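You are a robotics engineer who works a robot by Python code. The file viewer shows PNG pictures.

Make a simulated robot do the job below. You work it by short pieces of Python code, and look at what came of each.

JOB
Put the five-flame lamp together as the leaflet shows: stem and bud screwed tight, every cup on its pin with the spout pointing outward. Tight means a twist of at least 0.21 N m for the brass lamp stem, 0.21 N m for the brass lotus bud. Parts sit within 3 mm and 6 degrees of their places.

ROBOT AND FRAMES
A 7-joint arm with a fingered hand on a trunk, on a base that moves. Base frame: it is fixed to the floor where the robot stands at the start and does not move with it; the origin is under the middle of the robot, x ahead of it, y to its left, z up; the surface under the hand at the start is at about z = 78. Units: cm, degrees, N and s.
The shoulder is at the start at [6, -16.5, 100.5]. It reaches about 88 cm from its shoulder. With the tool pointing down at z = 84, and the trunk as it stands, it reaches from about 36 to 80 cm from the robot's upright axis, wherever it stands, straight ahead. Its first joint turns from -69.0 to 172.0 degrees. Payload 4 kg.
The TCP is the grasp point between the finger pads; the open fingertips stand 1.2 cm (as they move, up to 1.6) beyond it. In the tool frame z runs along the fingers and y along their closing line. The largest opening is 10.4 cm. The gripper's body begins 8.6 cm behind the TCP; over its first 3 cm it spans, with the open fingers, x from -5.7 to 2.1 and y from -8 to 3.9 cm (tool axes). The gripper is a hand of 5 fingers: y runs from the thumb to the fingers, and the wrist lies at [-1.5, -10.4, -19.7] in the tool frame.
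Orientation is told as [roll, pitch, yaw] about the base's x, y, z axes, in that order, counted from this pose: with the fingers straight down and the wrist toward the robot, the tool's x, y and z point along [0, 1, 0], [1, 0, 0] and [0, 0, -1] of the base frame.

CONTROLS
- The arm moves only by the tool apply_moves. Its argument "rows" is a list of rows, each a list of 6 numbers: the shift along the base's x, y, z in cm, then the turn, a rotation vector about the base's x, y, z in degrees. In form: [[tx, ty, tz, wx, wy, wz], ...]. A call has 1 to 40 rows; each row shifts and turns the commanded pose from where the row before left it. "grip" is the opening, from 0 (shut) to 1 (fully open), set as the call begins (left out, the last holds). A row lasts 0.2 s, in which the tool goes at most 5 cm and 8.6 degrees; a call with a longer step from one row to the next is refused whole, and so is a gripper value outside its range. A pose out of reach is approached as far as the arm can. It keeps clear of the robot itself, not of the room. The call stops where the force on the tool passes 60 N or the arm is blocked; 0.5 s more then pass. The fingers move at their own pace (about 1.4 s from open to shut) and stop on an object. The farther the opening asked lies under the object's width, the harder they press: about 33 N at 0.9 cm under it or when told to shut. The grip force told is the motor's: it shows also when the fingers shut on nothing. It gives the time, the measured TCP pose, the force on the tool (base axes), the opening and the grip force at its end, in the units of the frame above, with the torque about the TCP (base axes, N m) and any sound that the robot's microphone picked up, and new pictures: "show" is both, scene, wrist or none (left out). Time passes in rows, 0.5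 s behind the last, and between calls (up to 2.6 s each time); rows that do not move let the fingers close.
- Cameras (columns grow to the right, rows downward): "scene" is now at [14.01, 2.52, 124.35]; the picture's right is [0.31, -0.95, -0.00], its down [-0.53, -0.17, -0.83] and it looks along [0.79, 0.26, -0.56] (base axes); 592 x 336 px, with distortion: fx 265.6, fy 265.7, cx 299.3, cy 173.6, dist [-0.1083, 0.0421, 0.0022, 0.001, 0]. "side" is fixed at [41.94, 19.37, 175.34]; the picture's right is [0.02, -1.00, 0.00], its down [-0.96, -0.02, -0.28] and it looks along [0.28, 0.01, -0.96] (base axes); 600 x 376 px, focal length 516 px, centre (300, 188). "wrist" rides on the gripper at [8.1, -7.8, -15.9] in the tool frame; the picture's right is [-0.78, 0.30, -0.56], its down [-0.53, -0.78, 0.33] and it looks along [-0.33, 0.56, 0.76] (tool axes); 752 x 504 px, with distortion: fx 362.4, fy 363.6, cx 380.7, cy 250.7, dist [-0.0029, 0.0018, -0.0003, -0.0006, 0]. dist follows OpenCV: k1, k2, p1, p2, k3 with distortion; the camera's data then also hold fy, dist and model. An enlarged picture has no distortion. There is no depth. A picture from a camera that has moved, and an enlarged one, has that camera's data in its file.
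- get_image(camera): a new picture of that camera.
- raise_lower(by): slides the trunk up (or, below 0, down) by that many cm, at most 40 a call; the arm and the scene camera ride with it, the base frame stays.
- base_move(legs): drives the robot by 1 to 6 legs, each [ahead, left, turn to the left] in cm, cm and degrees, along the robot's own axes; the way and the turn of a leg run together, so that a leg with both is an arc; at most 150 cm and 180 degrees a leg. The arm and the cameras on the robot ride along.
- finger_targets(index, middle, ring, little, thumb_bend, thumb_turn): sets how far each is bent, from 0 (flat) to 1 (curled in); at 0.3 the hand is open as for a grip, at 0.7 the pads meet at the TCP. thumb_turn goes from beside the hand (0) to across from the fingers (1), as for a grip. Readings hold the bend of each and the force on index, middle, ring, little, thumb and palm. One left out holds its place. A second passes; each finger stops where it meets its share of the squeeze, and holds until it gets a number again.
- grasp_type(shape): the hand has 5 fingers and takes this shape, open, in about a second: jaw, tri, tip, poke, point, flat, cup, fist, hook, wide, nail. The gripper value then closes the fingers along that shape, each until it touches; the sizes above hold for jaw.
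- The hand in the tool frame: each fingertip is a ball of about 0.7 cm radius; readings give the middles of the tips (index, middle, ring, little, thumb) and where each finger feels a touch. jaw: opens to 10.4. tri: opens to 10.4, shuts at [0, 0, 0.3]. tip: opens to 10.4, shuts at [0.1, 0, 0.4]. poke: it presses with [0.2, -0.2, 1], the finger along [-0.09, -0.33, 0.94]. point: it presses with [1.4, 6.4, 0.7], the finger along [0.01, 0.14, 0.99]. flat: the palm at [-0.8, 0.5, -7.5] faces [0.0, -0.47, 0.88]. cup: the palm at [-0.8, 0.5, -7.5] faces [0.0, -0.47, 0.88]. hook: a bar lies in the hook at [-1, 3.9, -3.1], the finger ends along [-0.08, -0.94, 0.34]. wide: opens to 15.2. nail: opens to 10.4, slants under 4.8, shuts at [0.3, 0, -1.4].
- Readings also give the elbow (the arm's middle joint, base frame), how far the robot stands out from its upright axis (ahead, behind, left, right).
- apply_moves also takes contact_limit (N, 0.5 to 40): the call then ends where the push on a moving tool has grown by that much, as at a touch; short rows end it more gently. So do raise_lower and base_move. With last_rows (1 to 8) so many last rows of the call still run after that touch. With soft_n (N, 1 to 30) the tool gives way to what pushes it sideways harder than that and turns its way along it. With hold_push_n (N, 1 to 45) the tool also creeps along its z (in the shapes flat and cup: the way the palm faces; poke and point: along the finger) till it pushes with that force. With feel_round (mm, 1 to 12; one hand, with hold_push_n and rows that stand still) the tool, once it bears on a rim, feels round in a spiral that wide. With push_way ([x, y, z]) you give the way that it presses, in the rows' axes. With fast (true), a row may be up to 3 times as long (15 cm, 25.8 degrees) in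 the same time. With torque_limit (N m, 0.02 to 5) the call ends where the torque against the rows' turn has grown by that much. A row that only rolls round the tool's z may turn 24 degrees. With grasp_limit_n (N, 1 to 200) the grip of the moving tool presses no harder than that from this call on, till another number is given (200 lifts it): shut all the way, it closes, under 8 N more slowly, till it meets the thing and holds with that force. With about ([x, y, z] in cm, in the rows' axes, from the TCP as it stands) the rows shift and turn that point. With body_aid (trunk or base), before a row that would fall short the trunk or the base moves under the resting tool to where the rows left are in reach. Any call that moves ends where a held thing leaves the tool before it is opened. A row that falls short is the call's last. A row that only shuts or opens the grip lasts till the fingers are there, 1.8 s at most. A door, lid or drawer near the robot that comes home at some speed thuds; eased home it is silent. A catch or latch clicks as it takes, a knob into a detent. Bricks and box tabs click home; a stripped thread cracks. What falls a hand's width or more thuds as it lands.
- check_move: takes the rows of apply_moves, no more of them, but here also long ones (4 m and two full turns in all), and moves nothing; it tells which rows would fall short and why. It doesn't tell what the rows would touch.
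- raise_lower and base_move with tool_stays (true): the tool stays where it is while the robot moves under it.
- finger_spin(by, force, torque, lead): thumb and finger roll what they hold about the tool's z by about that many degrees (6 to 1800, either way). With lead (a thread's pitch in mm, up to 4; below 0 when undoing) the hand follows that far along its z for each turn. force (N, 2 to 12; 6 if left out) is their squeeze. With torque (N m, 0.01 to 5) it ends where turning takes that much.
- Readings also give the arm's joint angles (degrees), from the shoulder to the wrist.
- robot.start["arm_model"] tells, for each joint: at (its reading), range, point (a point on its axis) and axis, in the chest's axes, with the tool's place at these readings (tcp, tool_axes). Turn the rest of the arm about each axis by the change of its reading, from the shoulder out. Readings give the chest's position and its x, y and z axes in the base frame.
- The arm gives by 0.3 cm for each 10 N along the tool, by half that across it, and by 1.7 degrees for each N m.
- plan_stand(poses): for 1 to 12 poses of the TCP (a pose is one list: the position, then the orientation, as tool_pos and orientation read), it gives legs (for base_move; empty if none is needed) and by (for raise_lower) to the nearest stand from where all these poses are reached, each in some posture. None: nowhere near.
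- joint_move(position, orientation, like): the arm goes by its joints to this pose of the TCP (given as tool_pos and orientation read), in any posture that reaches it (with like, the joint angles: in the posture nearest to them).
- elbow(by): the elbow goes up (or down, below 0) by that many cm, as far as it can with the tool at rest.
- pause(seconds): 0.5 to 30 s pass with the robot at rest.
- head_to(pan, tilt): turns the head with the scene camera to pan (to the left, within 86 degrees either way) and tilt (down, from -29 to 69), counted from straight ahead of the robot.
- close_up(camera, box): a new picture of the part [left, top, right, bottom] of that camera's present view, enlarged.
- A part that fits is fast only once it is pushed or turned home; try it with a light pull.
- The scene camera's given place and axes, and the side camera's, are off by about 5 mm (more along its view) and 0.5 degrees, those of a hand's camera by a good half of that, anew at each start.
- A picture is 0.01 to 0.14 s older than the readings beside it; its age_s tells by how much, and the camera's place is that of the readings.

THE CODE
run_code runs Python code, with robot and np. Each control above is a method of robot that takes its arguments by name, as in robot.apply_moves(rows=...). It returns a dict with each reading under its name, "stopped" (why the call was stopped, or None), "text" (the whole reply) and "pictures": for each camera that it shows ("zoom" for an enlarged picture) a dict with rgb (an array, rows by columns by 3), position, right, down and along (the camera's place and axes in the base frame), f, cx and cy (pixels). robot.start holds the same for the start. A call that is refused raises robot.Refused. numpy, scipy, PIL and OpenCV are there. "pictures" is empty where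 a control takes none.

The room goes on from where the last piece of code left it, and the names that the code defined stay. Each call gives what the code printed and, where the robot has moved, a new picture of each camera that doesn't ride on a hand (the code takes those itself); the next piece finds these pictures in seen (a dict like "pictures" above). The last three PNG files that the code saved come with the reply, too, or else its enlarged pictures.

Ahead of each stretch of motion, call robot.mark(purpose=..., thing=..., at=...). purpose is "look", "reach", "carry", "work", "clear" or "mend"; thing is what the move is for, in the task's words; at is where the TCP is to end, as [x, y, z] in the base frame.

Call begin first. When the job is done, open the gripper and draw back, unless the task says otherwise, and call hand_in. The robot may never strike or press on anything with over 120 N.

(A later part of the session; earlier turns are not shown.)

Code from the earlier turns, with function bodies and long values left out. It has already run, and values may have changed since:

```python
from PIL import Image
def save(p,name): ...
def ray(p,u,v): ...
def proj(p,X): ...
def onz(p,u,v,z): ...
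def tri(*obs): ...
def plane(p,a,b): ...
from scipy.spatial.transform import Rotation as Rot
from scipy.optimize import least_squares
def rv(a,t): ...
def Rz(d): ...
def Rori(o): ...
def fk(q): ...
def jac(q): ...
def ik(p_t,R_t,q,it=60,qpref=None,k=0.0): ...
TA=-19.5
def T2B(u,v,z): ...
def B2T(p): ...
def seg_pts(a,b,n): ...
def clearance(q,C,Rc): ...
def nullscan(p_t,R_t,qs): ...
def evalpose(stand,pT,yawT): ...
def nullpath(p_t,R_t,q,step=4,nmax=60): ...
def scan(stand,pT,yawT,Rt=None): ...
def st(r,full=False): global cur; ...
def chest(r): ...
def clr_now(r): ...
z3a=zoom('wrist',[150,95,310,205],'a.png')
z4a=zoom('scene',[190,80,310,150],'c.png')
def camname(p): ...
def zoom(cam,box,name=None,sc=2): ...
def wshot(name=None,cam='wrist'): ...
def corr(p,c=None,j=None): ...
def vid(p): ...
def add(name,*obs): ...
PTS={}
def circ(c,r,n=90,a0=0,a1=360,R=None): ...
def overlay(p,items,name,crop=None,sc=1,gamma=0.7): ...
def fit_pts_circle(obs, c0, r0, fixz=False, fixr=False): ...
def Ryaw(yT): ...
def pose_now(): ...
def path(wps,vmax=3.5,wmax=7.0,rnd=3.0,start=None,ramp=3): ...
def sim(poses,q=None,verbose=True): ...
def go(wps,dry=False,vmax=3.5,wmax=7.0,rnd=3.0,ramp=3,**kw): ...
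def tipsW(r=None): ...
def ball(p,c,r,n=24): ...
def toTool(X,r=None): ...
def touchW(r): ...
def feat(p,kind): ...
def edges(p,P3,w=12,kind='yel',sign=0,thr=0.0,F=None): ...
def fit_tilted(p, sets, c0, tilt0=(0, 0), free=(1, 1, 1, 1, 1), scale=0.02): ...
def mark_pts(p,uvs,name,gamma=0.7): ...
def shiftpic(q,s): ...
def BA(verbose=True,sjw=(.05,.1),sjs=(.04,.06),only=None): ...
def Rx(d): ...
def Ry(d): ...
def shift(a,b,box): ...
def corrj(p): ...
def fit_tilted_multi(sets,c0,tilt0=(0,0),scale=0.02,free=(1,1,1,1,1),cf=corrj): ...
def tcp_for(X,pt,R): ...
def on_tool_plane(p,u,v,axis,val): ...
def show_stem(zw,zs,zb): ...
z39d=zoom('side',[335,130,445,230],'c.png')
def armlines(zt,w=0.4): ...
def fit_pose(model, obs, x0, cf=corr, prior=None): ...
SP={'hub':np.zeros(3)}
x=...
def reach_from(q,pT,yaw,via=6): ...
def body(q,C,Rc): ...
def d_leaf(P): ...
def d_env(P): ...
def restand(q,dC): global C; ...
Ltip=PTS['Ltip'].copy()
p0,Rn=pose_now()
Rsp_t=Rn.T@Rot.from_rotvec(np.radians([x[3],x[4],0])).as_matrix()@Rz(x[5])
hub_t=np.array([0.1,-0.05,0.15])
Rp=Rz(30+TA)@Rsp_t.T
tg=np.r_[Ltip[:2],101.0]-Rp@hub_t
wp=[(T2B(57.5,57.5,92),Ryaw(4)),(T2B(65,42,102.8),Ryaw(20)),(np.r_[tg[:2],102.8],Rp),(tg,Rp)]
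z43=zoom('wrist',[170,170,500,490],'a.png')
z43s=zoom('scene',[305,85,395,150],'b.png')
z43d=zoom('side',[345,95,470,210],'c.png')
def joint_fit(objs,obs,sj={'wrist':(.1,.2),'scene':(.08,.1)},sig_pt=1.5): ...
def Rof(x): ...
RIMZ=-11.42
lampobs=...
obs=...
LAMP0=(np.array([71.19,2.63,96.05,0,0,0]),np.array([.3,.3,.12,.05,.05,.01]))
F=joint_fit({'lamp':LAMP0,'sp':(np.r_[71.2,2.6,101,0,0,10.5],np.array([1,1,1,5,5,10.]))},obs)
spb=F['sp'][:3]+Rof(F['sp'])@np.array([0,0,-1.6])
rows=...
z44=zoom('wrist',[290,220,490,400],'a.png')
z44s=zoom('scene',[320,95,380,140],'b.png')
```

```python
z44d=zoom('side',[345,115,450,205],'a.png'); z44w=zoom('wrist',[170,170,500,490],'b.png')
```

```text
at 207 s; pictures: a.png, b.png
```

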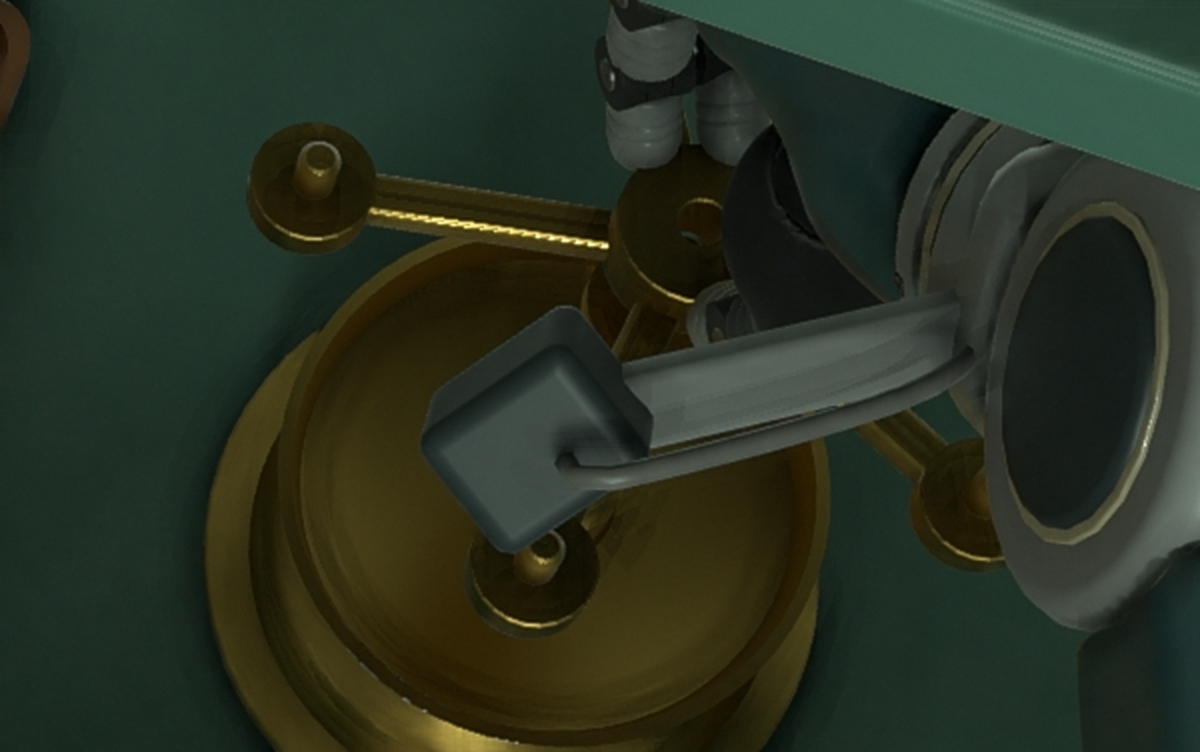

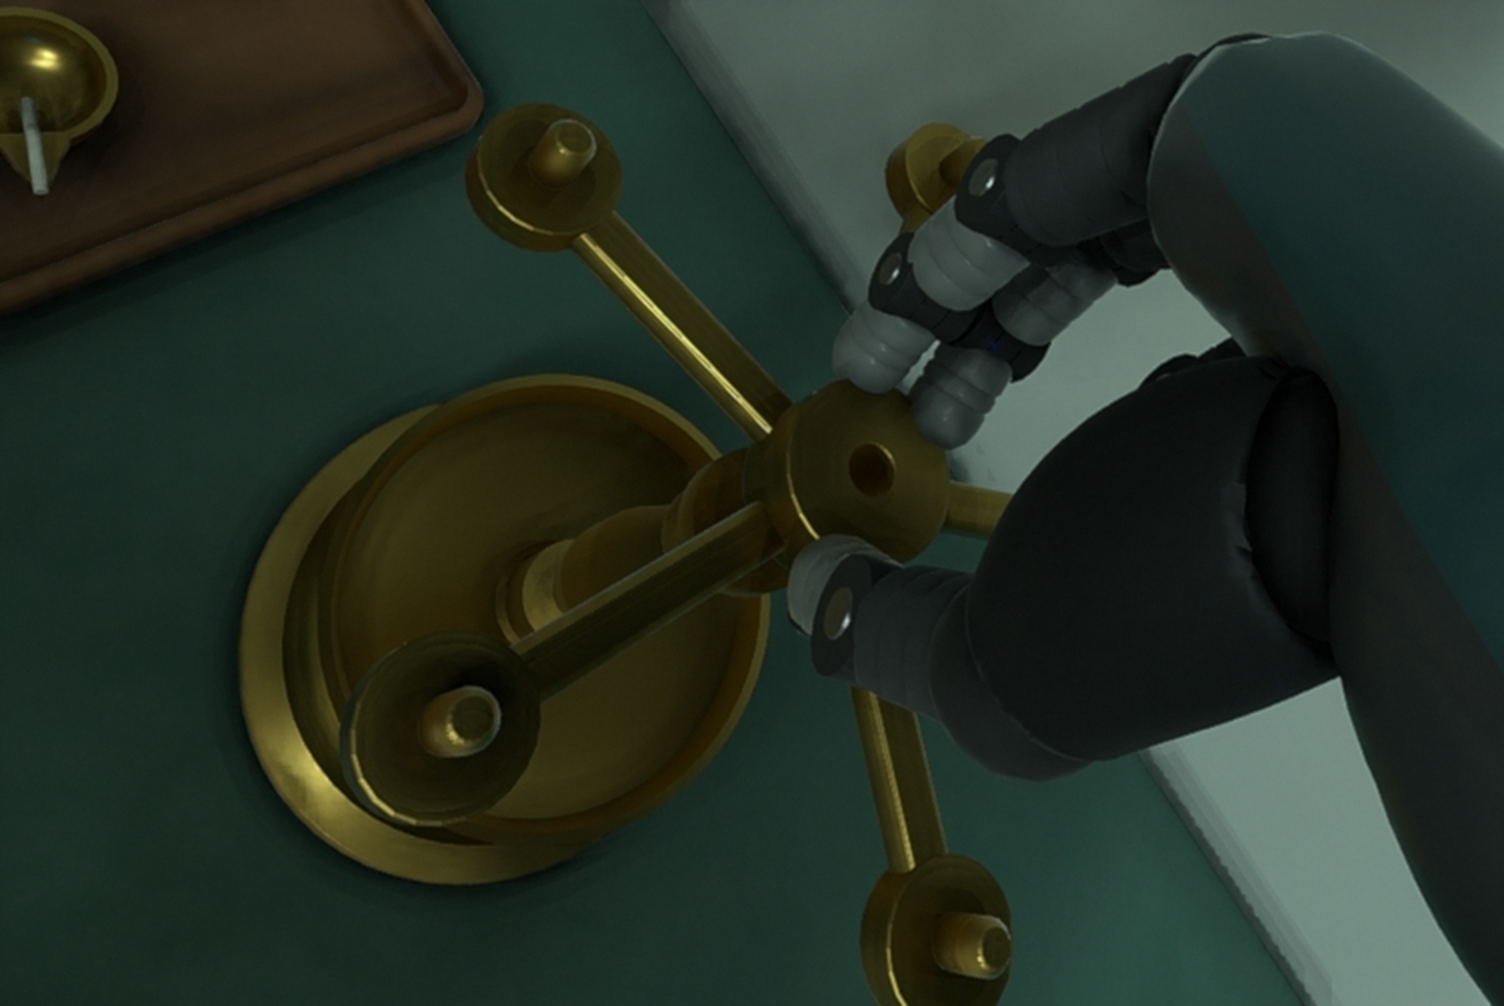

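```python
obs=lampobs+[('pt',z44s,'lamp',[0,0,0],546,420),('circ',z44s,'lamp',[0,0,0],1.4,[(480,415),(495,385),(530,373),(500,452),(550,468),(590,458)]),('circ',z44s,'lamp',[0,0,RIMZ],6.05,[(252,668),(340,615),(440,599),(572,619),(658,668)]),
 ('circ',z44w,'lamp',[0,0,RIMZ],6.05,[(555,373),(660,397),(722,455),(445,405),(365,480),(770,615),(720,743),(620,818)]),
 ('circ',z44,'lamp',[0,0,0],1.4,[(312,650),(340,575),(390,535),(435,518),(470,773)])]
for p,L in ((z44w,dict(hub=(872,468),pc=(574,141),pa=(471,719),pb=(992,945),padc=(550,170),pada=(446,721))),(z44,dict(hub=(658,555))),(z44s,dict(hub=(578,258),pd=(306,74),pc=(251,358),pa=(674,510),pb=(959,293),padd=(301,120),padc=(246,403),pada=(663,555),padb=(947,337))),(z44d,dict(hub=(702,222),pc=(320,158),pa=(545,547),padc=(313,181)))):
    obs+=[('pt',p,'sp',SP[n],u,v) for n,(u,v) in L.items()]
F=joint_fit({'lamp':LAMP0,'sp':(np.r_[71.2,2.6,100.3,0,0,9.5],np.array([1,1,1,5,5,10.]))},obs)
spb=F['sp'][:3]+Rof(F['sp'])@np.array([0,0,-1.6]); print('hub bottom',spb,'stud tip',F['lamp'][:3]+[0,0,2.63])
zz=zoom('side',[397,132,421,150],None); print(proj(corr(zz),F['lamp'][:3]+[0,0,2.63]))
overlay(zz,[circ(F['sp'][:3],0.45,30),circ(spb,0.45,30),circ(F['lamp'][:3]+[0,0,2.63],0.3,30)],'a.png',gamma=0.45);
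```

```text
res [1.0, 1.6, 2.2, 1.0, 0.8, 0.6, 1.5, 4.3, 0.6, 0.5, 0.4, 0.5, 0.7, 1.7, 0.6, 0.9, 0.6, 0.4, 0.6, 0.2, 0.4, 0.3, 0.6, 0.2, 0.8, 0.3, 0.4, 0.1]
lamp [71.16  2.66 95.99 -0.   -0.16  0.  ] +- [0.04 0.03 0.08 0.05 0.1  0.01]
sp [ 71.26   2.61 100.14  -0.25   0.54   9.72] +- [0.03 0.02 0.07 0.17 0.18 0.12]
hub bottom [71.25  2.61 98.54] stud tip [71.16  2.66 98.62]
[553.31 520.03]
at 207 s; pictures: a.png
```

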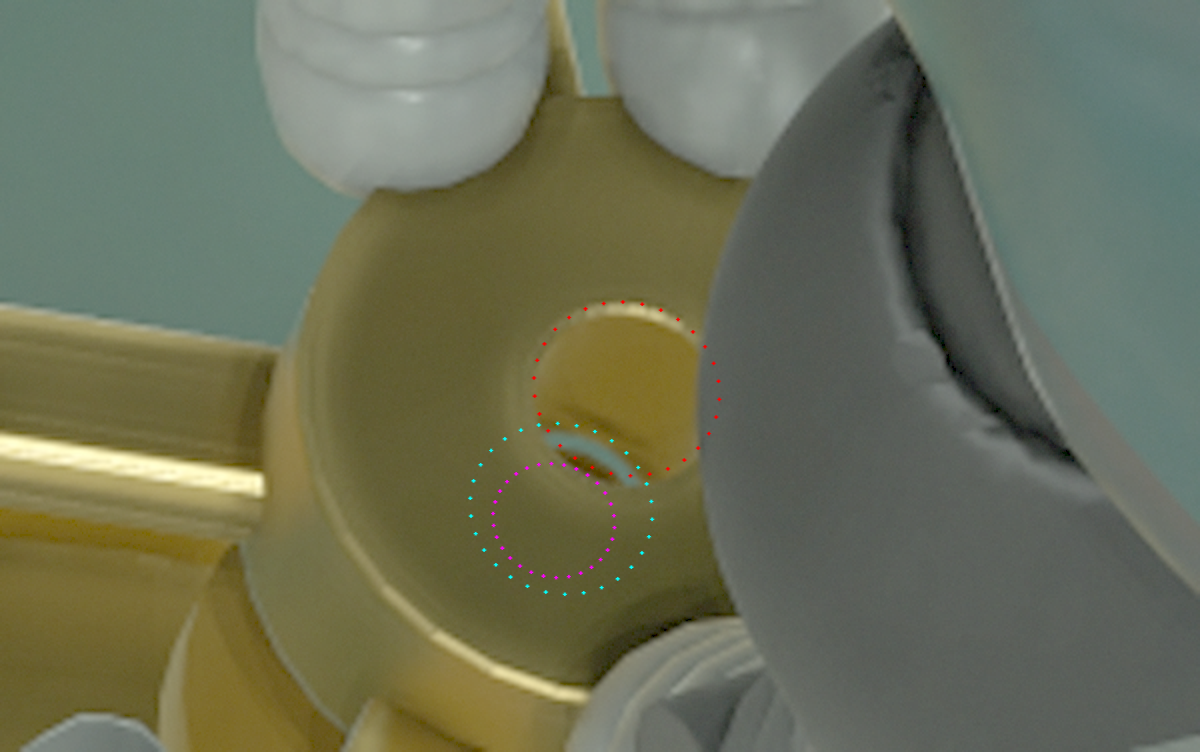

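```python
rows=[[-0.08,0.05,0,0,-0.3,0],[0,0,-0.1,0,0,0],[0,0,-0.2,0,0,0]]+[[0,0,-0.3,0,0,0]]*9
r=st(robot.apply_moves(rows=rows,contact_limit=4.5))
z45=zoom('wrist',[290,220,490,400],'a.png')
z45s=zoom('scene',[320,95,380,140],'b.png')
```

```text
t 209.7 stop stopped in row 12: the force on the tool changed by as much as was asked; the commanded pose now lies on the row's line, as far along as the tool got pos [71.1, 2.43, 97.85] T [66.21 26.02 97.85] ori [1.1, -1.1, 9.5] F [2.2, -1.0, -1.8] M [-0.05, 0.0, -0.03] gap 2.15 gf 13.5
   q [75.9, 58.1, -86.6, 75.9, 95.6, -42.8, -16.0] elbowT [ 26.88  11.82 123.72] ff [8.2, 9.1, 0.1, 0.0, 12.8, 0.0] clr 9.6
   extra {'touch': [[0.61, 1.59, 0.39], [-0.58, 1.51, 0.39], None, None, [0.06, -1.4, 0.36]], "joints allow a turn about the tool's z of": [160.0, -60.0], 'stopped in row 12': "the force on the tool changed by as much as was asked; the commanded pose now lies on the row's line, as far along as the tool got"}
at 210 s; pictures: scene, side, a.png, b.png
```

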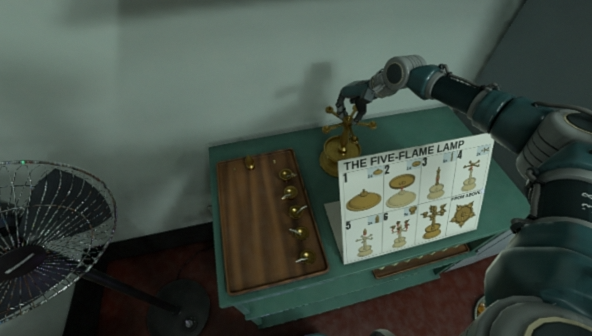

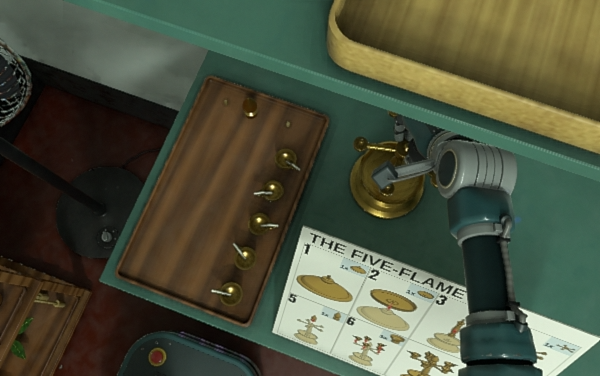

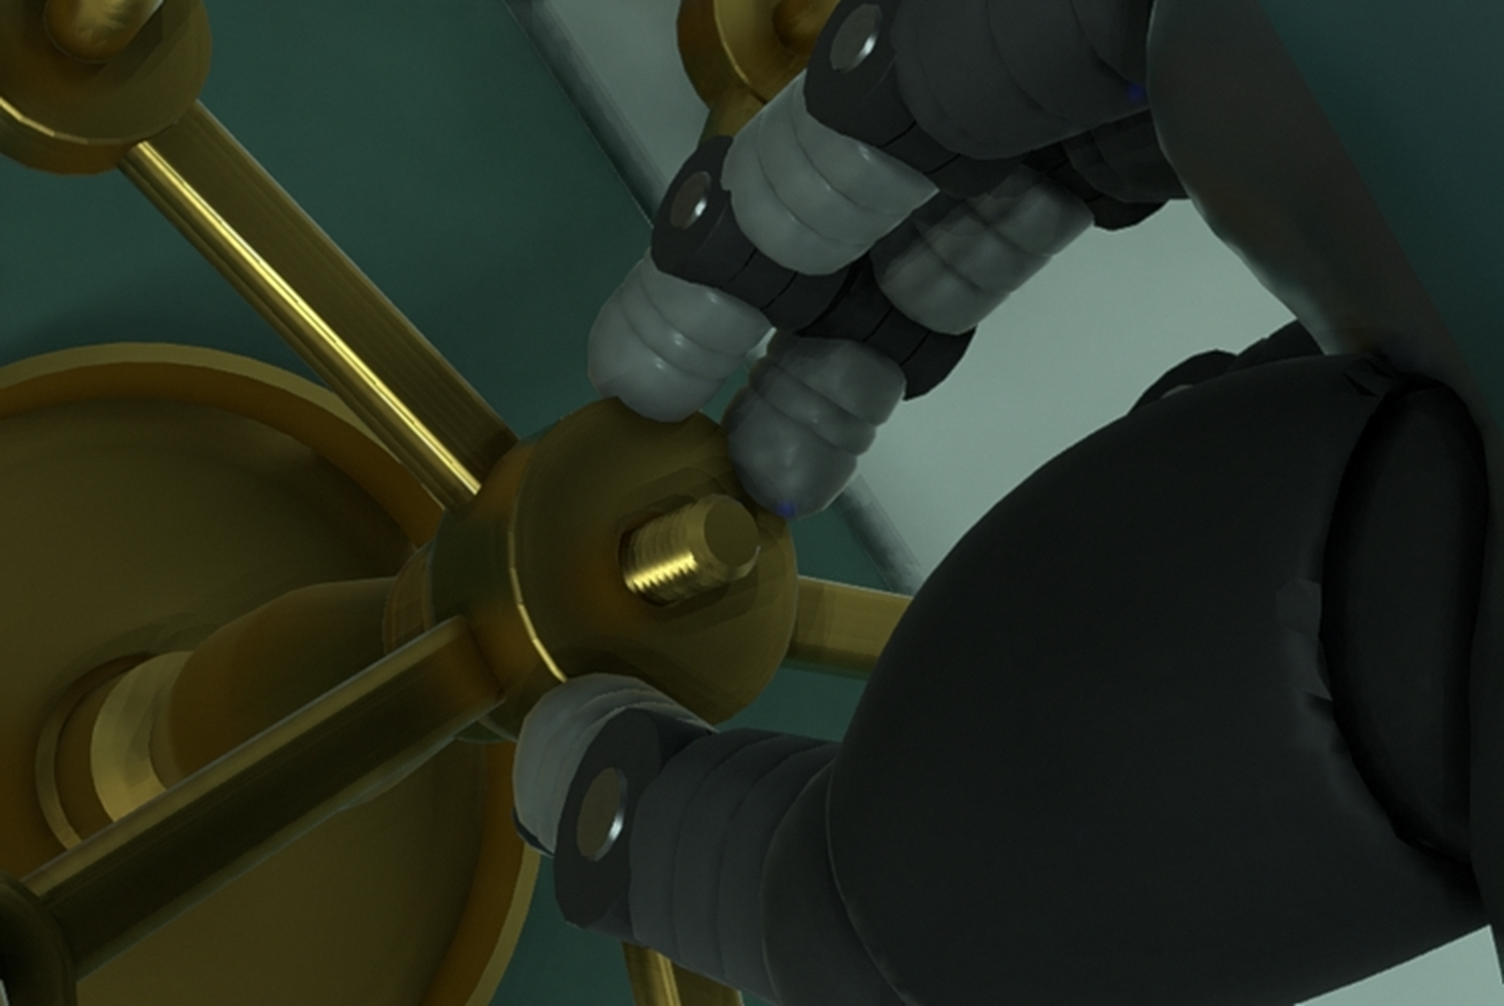

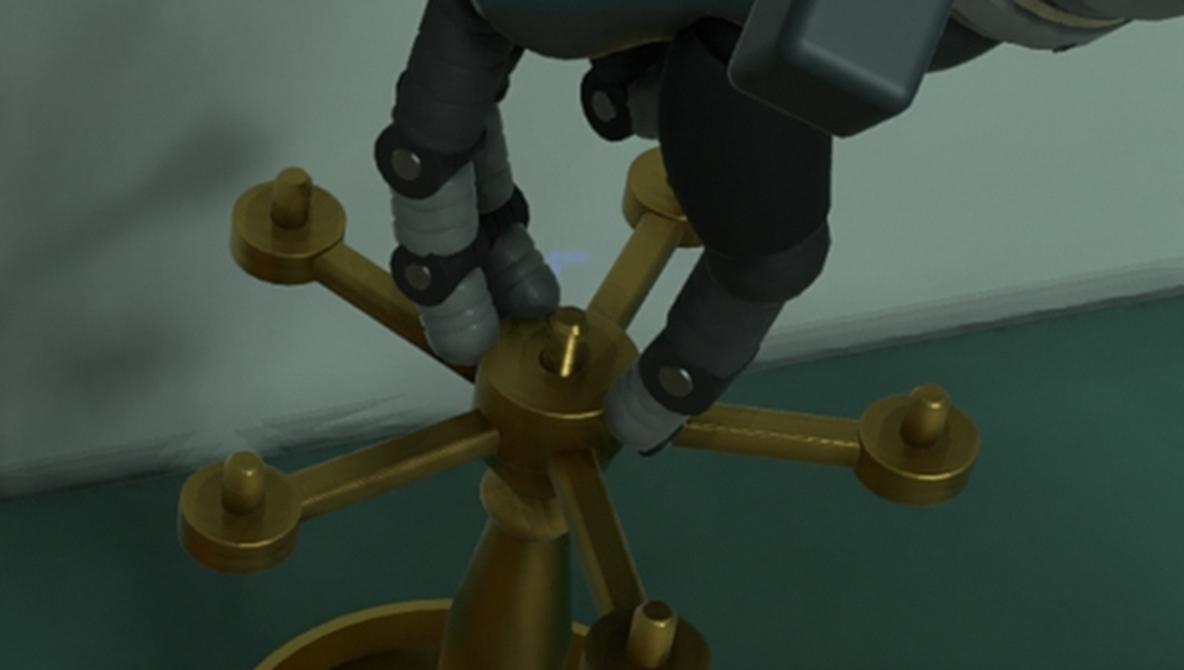

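```python
robot.mark(purpose='clear',thing='five-arm spider',at=[71.2,2.6,102])
r=st(robot.apply_moves(rows=[[0]*6],grip=0.42))
bud=PTS['budtip'].copy(); Rb=Ryaw(-15)
robot.mark(purpose='reach',thing='brass lotus bud',at=[float(bud[0]),float(bud[1]),82.6])
p0,Rn=pose_now()
wp=[(p0+[0,0,4.5],Rn),(T2B(68.5,46,101),Ryaw(0)),(np.r_[bud[:2],93],Rb),(np.r_[bud[:2],89],Rb)]
go(wp+[(np.r_[bud[:2],82.5],Rb)],dry=True)
r=go(wp,vmax=3.6,rnd=2.0)
r=st(robot.grasp_type(shape='tip'))
z46=zoom('wrist',[250,250,450,420],'a.png')
z46s=zoom('scene',[305,95,395,160],'b.png')
z46d=zoom('side',[345,100,460,215],'c.png')
```

```text
t 211.4 stop None pos [71.22, 2.58, 97.88] T [66.27 26.21 97.88] ori [1.1, -1.1, 9.5] F [0.4, 0.3, 0.2] M [0.0, 0.01, 0.06] gap 4.31 gf 0.1
   q [75.7, 58.0, -86.6, 75.8, 95.7, -42.7, -16.2] elbowT [ 26.68  11.66 123.58] ff [0.0, 0.0, 0.0, 0.0, 0.0, 0.0] clr 9.5
   extra {'mean force': [0.78, -0.54, 0.09], "joints allow a turn about the tool's z of": [160.0, -60.0]}
16 rows; every row is in reach
sim ok True clr [10.4 12.  12.5 12.2 12.  11.8 11.5 11.3 11.  10.6 10.2  9.7  8.1  6.5  5.7  5.4] q [ 68.   7. -99.  52.  39. -56.  84.] elbow [ 39.09  37.06 114.97]
t 214.7 stop None pos [85.22, 29.85, 89.07] T [70.37 56.58 89.07] ori [0.1, 0.3, -34.3] F [-0.1, 0.2, 1.2] M [0.01, 0.0, 0.01] gap 4.31 gf 0.0
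   q [72.6, 12.3, -95.3, 63.1, 40.3, -64.4, 82.1] elbowT [ 39.85  34.18 117.88] ff [0.0, 0.1, 0.1, 0.2, 0.0, 0.1] clr 7.6
   extra {"joints allow a turn about the tool's z of": [50.0, -50.0]}
t 215.6 stop None pos [85.21, 29.86, 89.09] T [70.36 56.59 89.09] ori [0.1, 0.3, -34.3] F [0.3, 1.1, -0.5] M [-0.01, 0.01, -0.02] gap 9.4 gf 0.0
   q [72.6, 12.3, -95.3, 63.2, 40.2, -64.5, 82.1] elbowT [ 39.85  34.18 117.88] ff [0.0, 0.1, 0.0, 0.0, 0.0, 0.0] clr 7.7
at 217 s; pictures: scene, side, a.png, b.png, c.png
```

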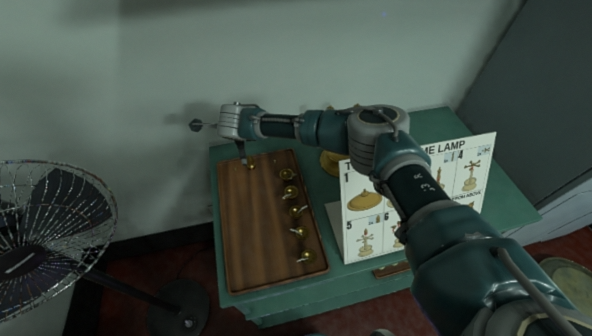

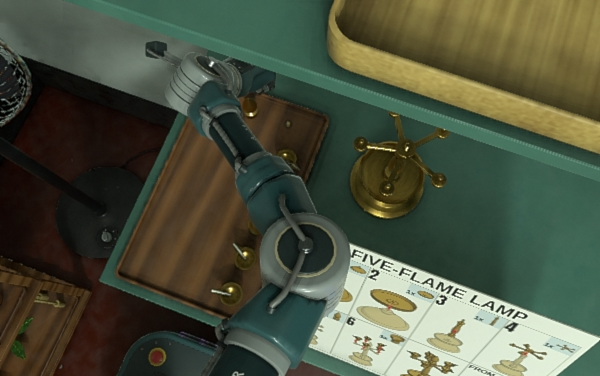

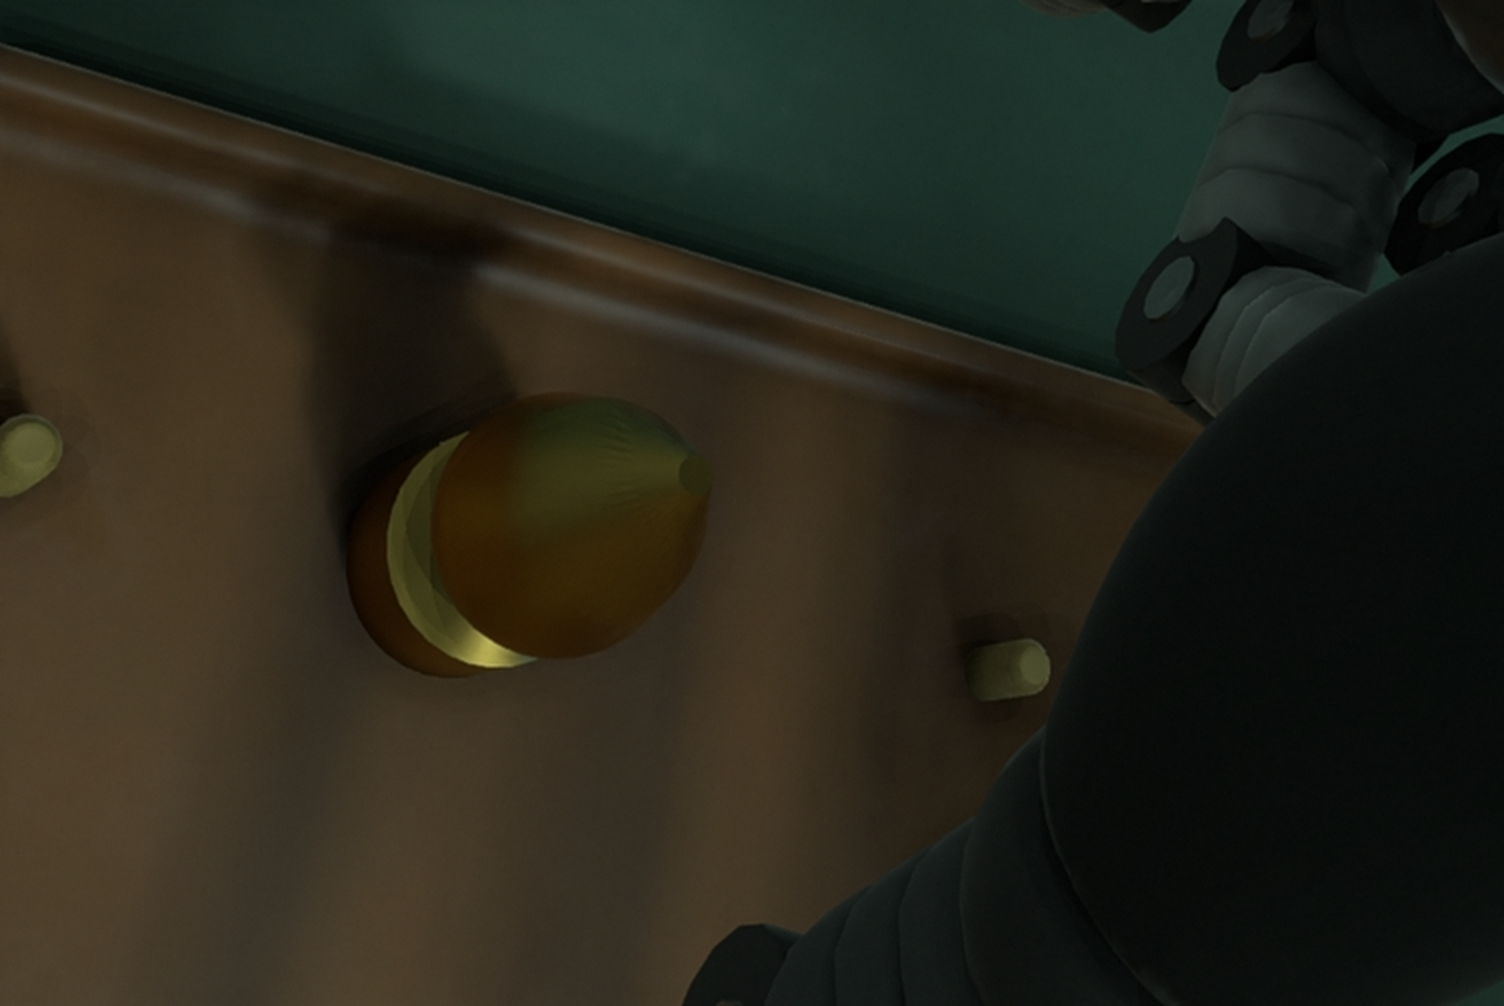

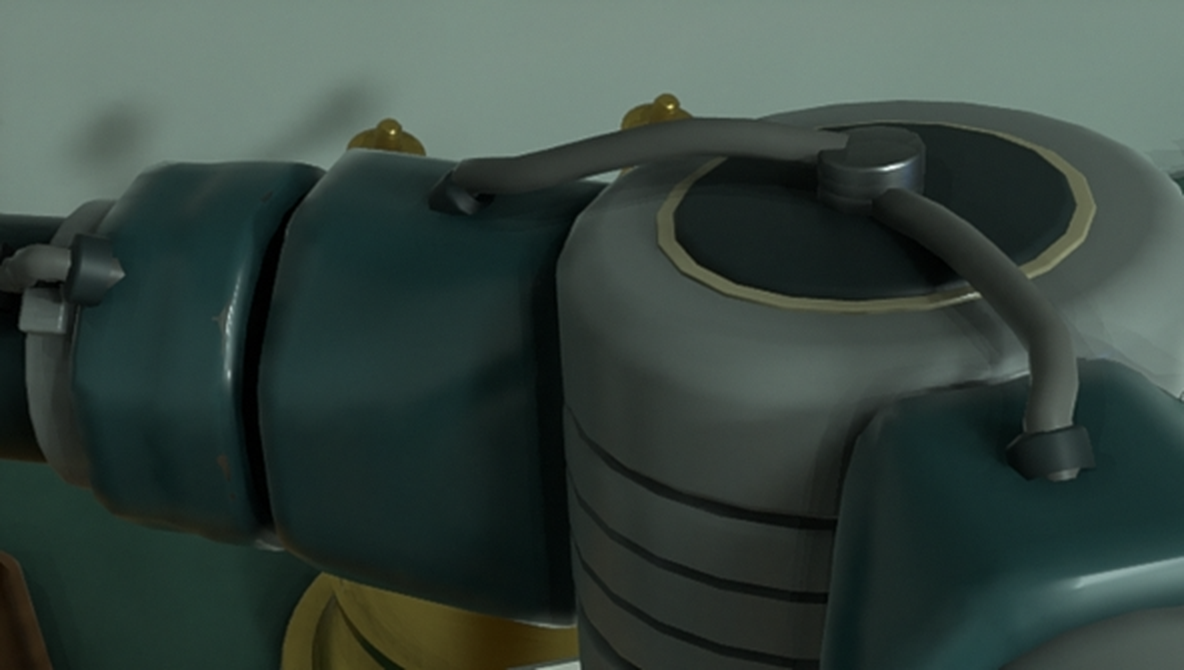

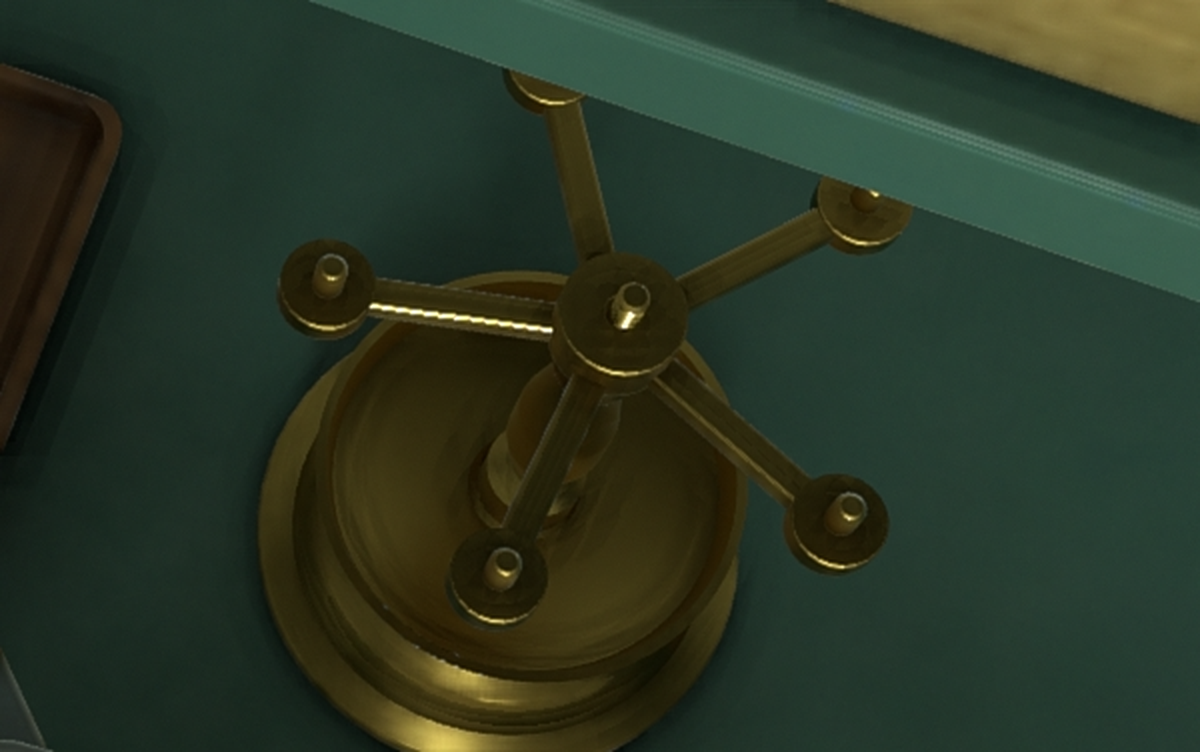

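```python
add('budtip',(z46,693,473)); add('peg',(z46,1029,662))
BA(only=('budtip','peg'))
bud=PTS['budtip'].copy()
bprof=[(0,0.2),(-1.2,0.85),(-2.1,1.3),(-2.9,1.45),(-3.6,1.3),(-4.3,0.85),(-4.85,1.4),(-6.4,1.4)]
def bo(p,crop,s):
    im=overlay(p,[circ(bud+[0,0,dz],r_,50) for dz,r_ in bprof],None,crop=crop,gamma=0.55); return np.array(Image.fromarray(im).resize((im.shape[1]*s,im.shape[0]*s),Image.BICUBIC))
save(bo(z4a,(430,280,610,520),4),'a.png'); save(bo(z3a,(710,690,1010,1006),3),'b.png'); save(bo(z46,(320,350,760,720),2),'c.png')
print('stud by side',onz(corr(z46d),634,297,98.68))
```

```text
wrist [-0.15  0.02  0.47  0.22 -0.05  0.02] +- [0.06 0.06 0.07 0.11 0.1  0.08]
scene [ 0.21 -0.21 -0.7   0.12  0.1  -0.03] +- [0.16 0.2  0.11 0.15 0.13 0.09]
side [ 0.02  0.06  0.1  -0.22  0.16 -0.03] +- [0.25 0.25 0.14 0.15 0.15 0.1 ]
stand0 [0.08 0.07 0.06] cost 38.3 n 210
  budtip [85.36 29.78 85.03] T [70.52 56.56 85.03] +- [0.06 0.06 0.12] res [1.1, 1.6, 0.9, 0.3, 0.9, 0.5]
     peg [82.69 22.17 79.75] T [70.54 48.5  79.75] +- [0.07 0.07 0.12] res [1.5, 1.3, 1.4, 0.9, 0.7]
tool res [-0.74 -0.67 -0.2  -0.72 -0.09 -1.44 -0.17 -1.31  0.   -0.75  0.21 -0.57]
jit [0.07 0.05 0.07 0.11 0.11 0.03]
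stud by side [71.17  2.65 98.68]
at 217 s; pictures: a.png, b.png, c.png
```

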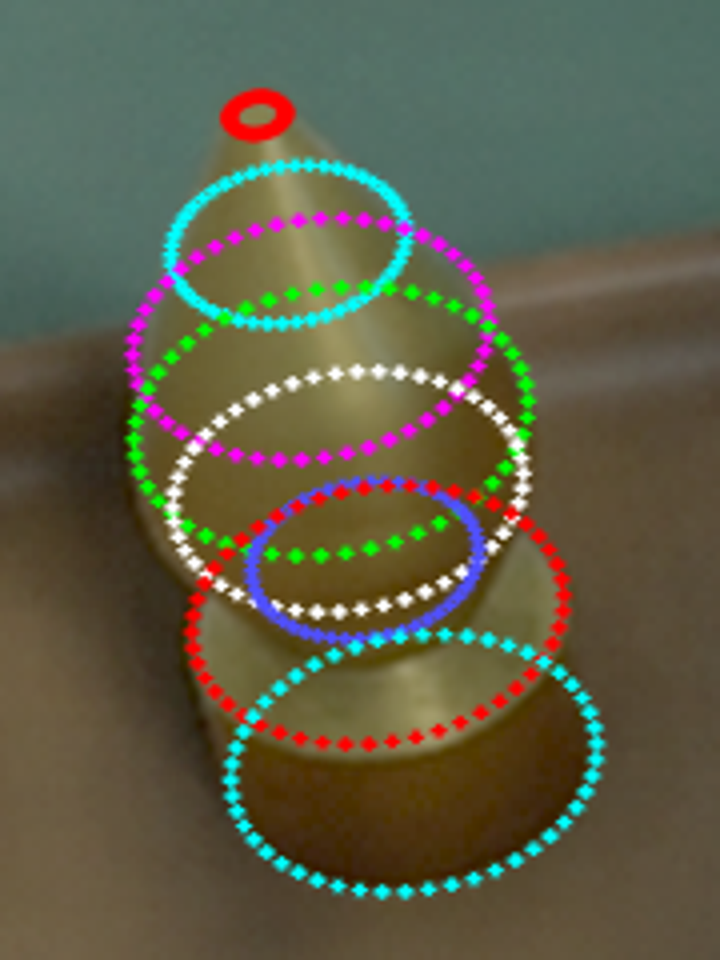

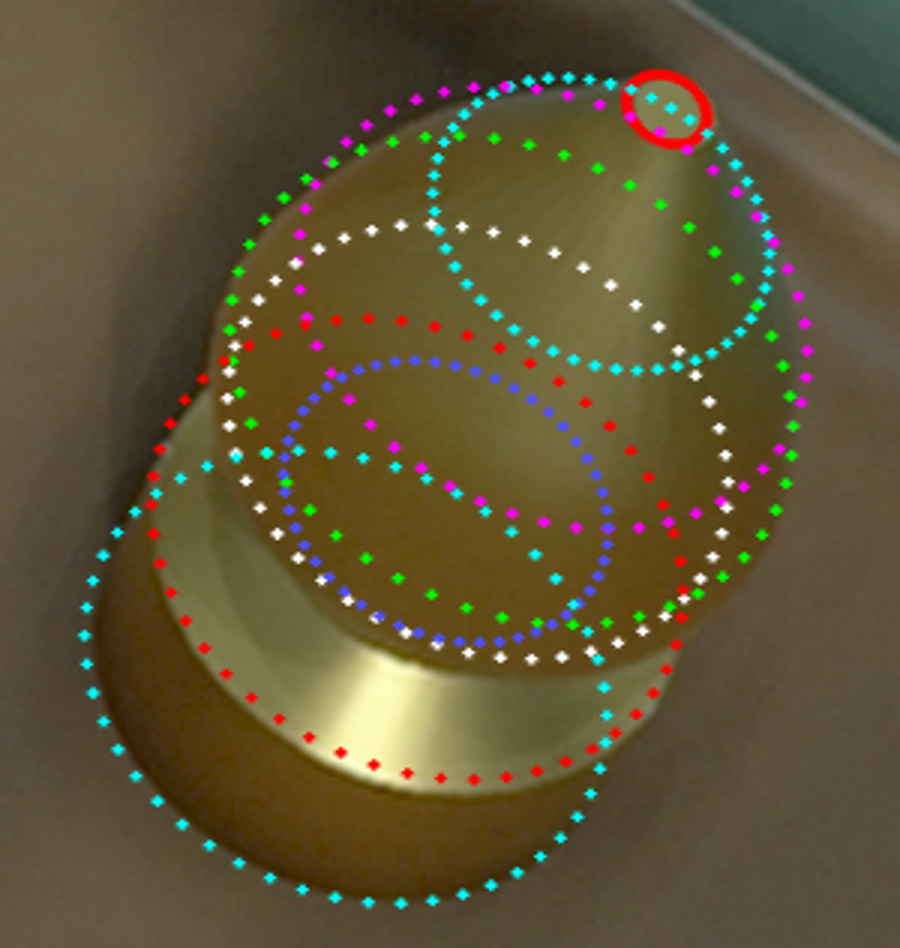

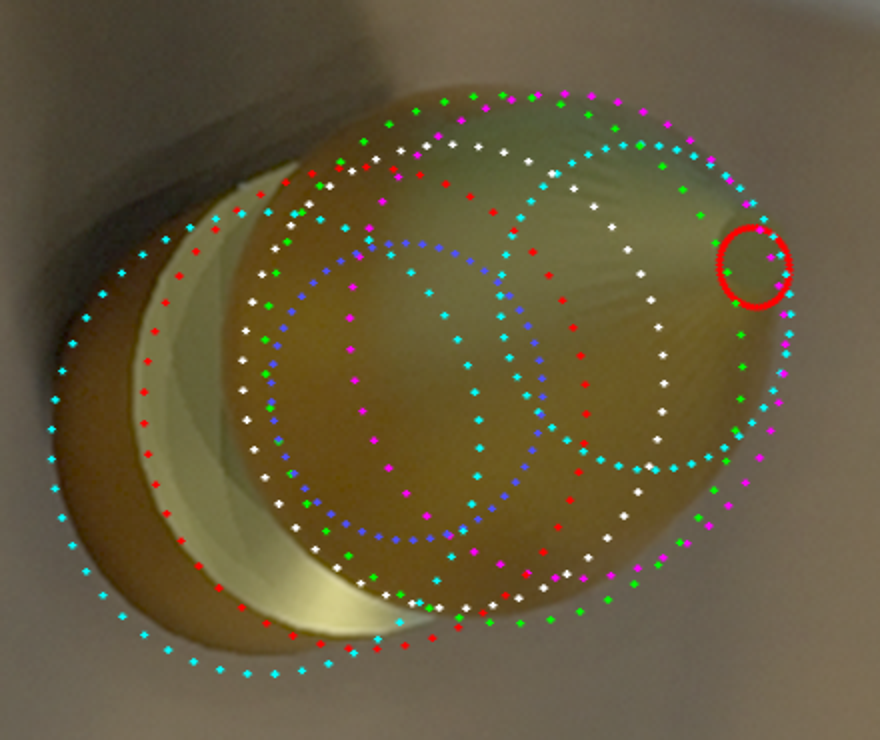

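```python
p0,Rn=pose_now()
ct=on_tool_plane(z46,693,473,2,p0[2]-bud[2]); print(ct,toTool(bud))
d=Rn@(0.6*ct+0.4*toTool(bud)-np.array([0.15,-0.1,-2.8])); print(d)
r=go([(p0+d,Rb)],vmax=1.4,grip=0.38); print(r['fingertips'])
z47=zoom('wrist',[290,220,490,400],'a.png')
```

```text
[0.09 0.26 4.06] [0.01 0.19 4.05]
[ 0.2  -0.24 -6.86]
t 220.8 stop None pos [85.47, 29.52, 82.42] T [70.71 56.36 82.42] ori [0.1, 0.0, -34.2] F [-1.1, 0.3, -0.6] M [0.02, 0.0, 0.03] gap 3.96 gf 0.0
   q [66.6, 7.7, -97.3, 51.7, 36.8, -56.2, 82.7] elbowT [ 38.59  37.04 114.75] ff [0.1, 0.1, 0.1, 0.0, 0.0, 0.0] clr 5.2
   extra {"joints allow a turn about the tool's z of": [30.0, -40.0]}
[[-0.04, 2.41, 0.33], [-0.9, -0.23, -4.72], [-2.38, -0.69, -5.57], [-3.62, -0.77, -6.24], [0.01, -2.6, 0.14]]
at 221 s; pictures: scene, side, a.png
```

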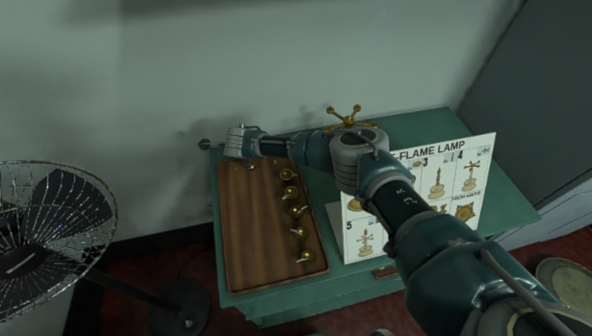

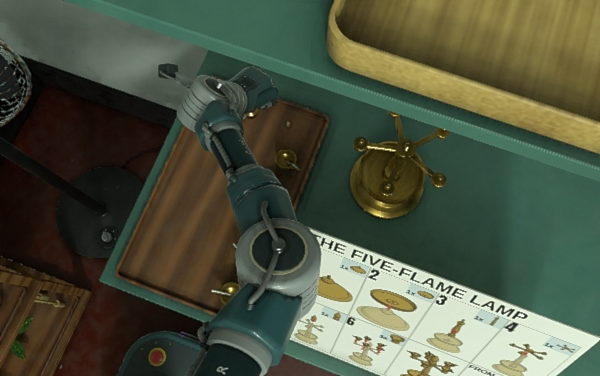

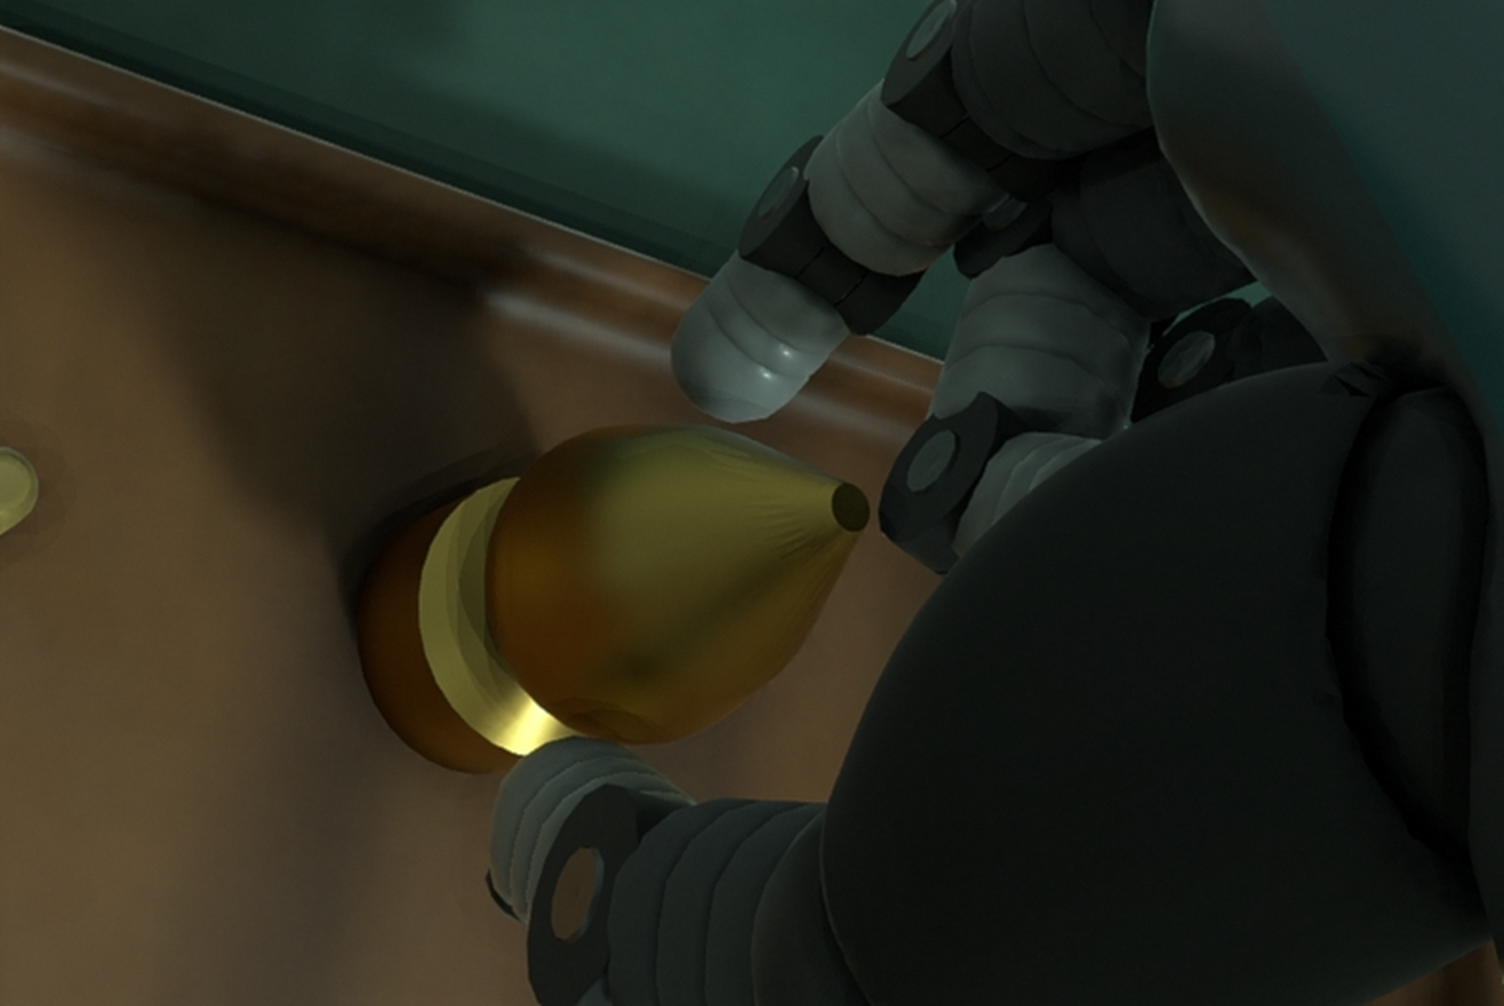

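```python
import inspect
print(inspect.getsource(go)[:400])
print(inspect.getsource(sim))
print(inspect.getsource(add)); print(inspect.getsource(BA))
w=wshot('w.png')
s=wshot(None,'scene'); Image.fromarray(s['rgb']).resize((1184,672),Image.LANCZOS).save('s.png')
z=zoom('wrist',[290,220,490,400],'z.png')
print(proj(corr(s),[bud if np.ndim(bud)==1 else bud[0]]), bud)
```

```text
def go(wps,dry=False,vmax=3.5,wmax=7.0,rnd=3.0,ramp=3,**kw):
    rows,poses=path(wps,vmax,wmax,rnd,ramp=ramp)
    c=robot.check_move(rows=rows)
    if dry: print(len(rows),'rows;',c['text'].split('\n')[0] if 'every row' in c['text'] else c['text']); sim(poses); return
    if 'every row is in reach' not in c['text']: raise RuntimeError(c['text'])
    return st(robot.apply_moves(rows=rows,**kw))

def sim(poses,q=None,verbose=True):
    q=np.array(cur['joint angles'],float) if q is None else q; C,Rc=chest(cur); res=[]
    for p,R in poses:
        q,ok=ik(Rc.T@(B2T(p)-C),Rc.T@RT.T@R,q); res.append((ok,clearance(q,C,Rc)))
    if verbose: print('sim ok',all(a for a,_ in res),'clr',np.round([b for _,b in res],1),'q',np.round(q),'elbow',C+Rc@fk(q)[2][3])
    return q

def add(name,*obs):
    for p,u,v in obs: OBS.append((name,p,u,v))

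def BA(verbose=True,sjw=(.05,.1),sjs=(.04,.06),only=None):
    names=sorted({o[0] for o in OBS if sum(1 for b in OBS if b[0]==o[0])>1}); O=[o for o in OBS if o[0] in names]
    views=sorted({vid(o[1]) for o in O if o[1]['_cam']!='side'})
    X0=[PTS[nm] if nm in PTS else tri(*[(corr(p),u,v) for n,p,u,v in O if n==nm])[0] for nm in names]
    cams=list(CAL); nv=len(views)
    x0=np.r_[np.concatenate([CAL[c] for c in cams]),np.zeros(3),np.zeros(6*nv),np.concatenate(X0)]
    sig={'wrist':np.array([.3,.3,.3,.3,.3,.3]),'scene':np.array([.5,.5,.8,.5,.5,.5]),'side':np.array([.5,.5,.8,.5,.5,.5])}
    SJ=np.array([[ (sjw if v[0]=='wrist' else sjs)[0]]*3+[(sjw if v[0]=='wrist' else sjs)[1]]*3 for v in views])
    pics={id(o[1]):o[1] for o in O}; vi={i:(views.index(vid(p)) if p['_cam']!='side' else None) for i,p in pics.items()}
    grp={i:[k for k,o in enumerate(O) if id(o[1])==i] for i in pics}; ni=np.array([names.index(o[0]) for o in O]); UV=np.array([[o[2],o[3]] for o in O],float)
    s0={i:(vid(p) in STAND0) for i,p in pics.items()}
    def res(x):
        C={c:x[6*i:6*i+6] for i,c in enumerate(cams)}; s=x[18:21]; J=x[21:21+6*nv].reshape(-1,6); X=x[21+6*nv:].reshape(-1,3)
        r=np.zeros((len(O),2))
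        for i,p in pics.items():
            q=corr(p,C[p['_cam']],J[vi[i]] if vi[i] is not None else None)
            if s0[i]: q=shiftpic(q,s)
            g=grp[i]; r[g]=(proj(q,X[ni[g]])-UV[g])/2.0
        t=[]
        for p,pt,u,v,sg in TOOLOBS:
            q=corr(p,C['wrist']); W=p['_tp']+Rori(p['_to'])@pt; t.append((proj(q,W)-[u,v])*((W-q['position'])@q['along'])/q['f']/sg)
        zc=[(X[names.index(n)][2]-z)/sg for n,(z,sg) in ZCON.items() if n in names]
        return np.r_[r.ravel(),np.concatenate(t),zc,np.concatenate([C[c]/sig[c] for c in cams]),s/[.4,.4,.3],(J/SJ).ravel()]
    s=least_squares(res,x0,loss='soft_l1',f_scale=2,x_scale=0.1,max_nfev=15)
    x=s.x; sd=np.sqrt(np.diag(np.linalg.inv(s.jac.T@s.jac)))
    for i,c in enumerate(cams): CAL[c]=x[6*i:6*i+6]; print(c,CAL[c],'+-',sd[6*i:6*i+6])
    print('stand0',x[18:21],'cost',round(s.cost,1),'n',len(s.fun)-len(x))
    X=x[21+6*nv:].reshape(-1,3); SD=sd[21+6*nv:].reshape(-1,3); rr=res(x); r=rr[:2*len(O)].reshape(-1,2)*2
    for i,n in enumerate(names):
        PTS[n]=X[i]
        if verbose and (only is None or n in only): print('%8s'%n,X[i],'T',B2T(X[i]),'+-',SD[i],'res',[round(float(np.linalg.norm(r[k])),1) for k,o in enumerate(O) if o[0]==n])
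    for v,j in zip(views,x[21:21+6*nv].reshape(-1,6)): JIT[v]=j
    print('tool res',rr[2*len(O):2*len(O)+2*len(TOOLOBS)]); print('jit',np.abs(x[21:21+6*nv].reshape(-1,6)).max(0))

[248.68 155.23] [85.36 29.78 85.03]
at 221 s; pictures: w.png, s.png, z.png
```

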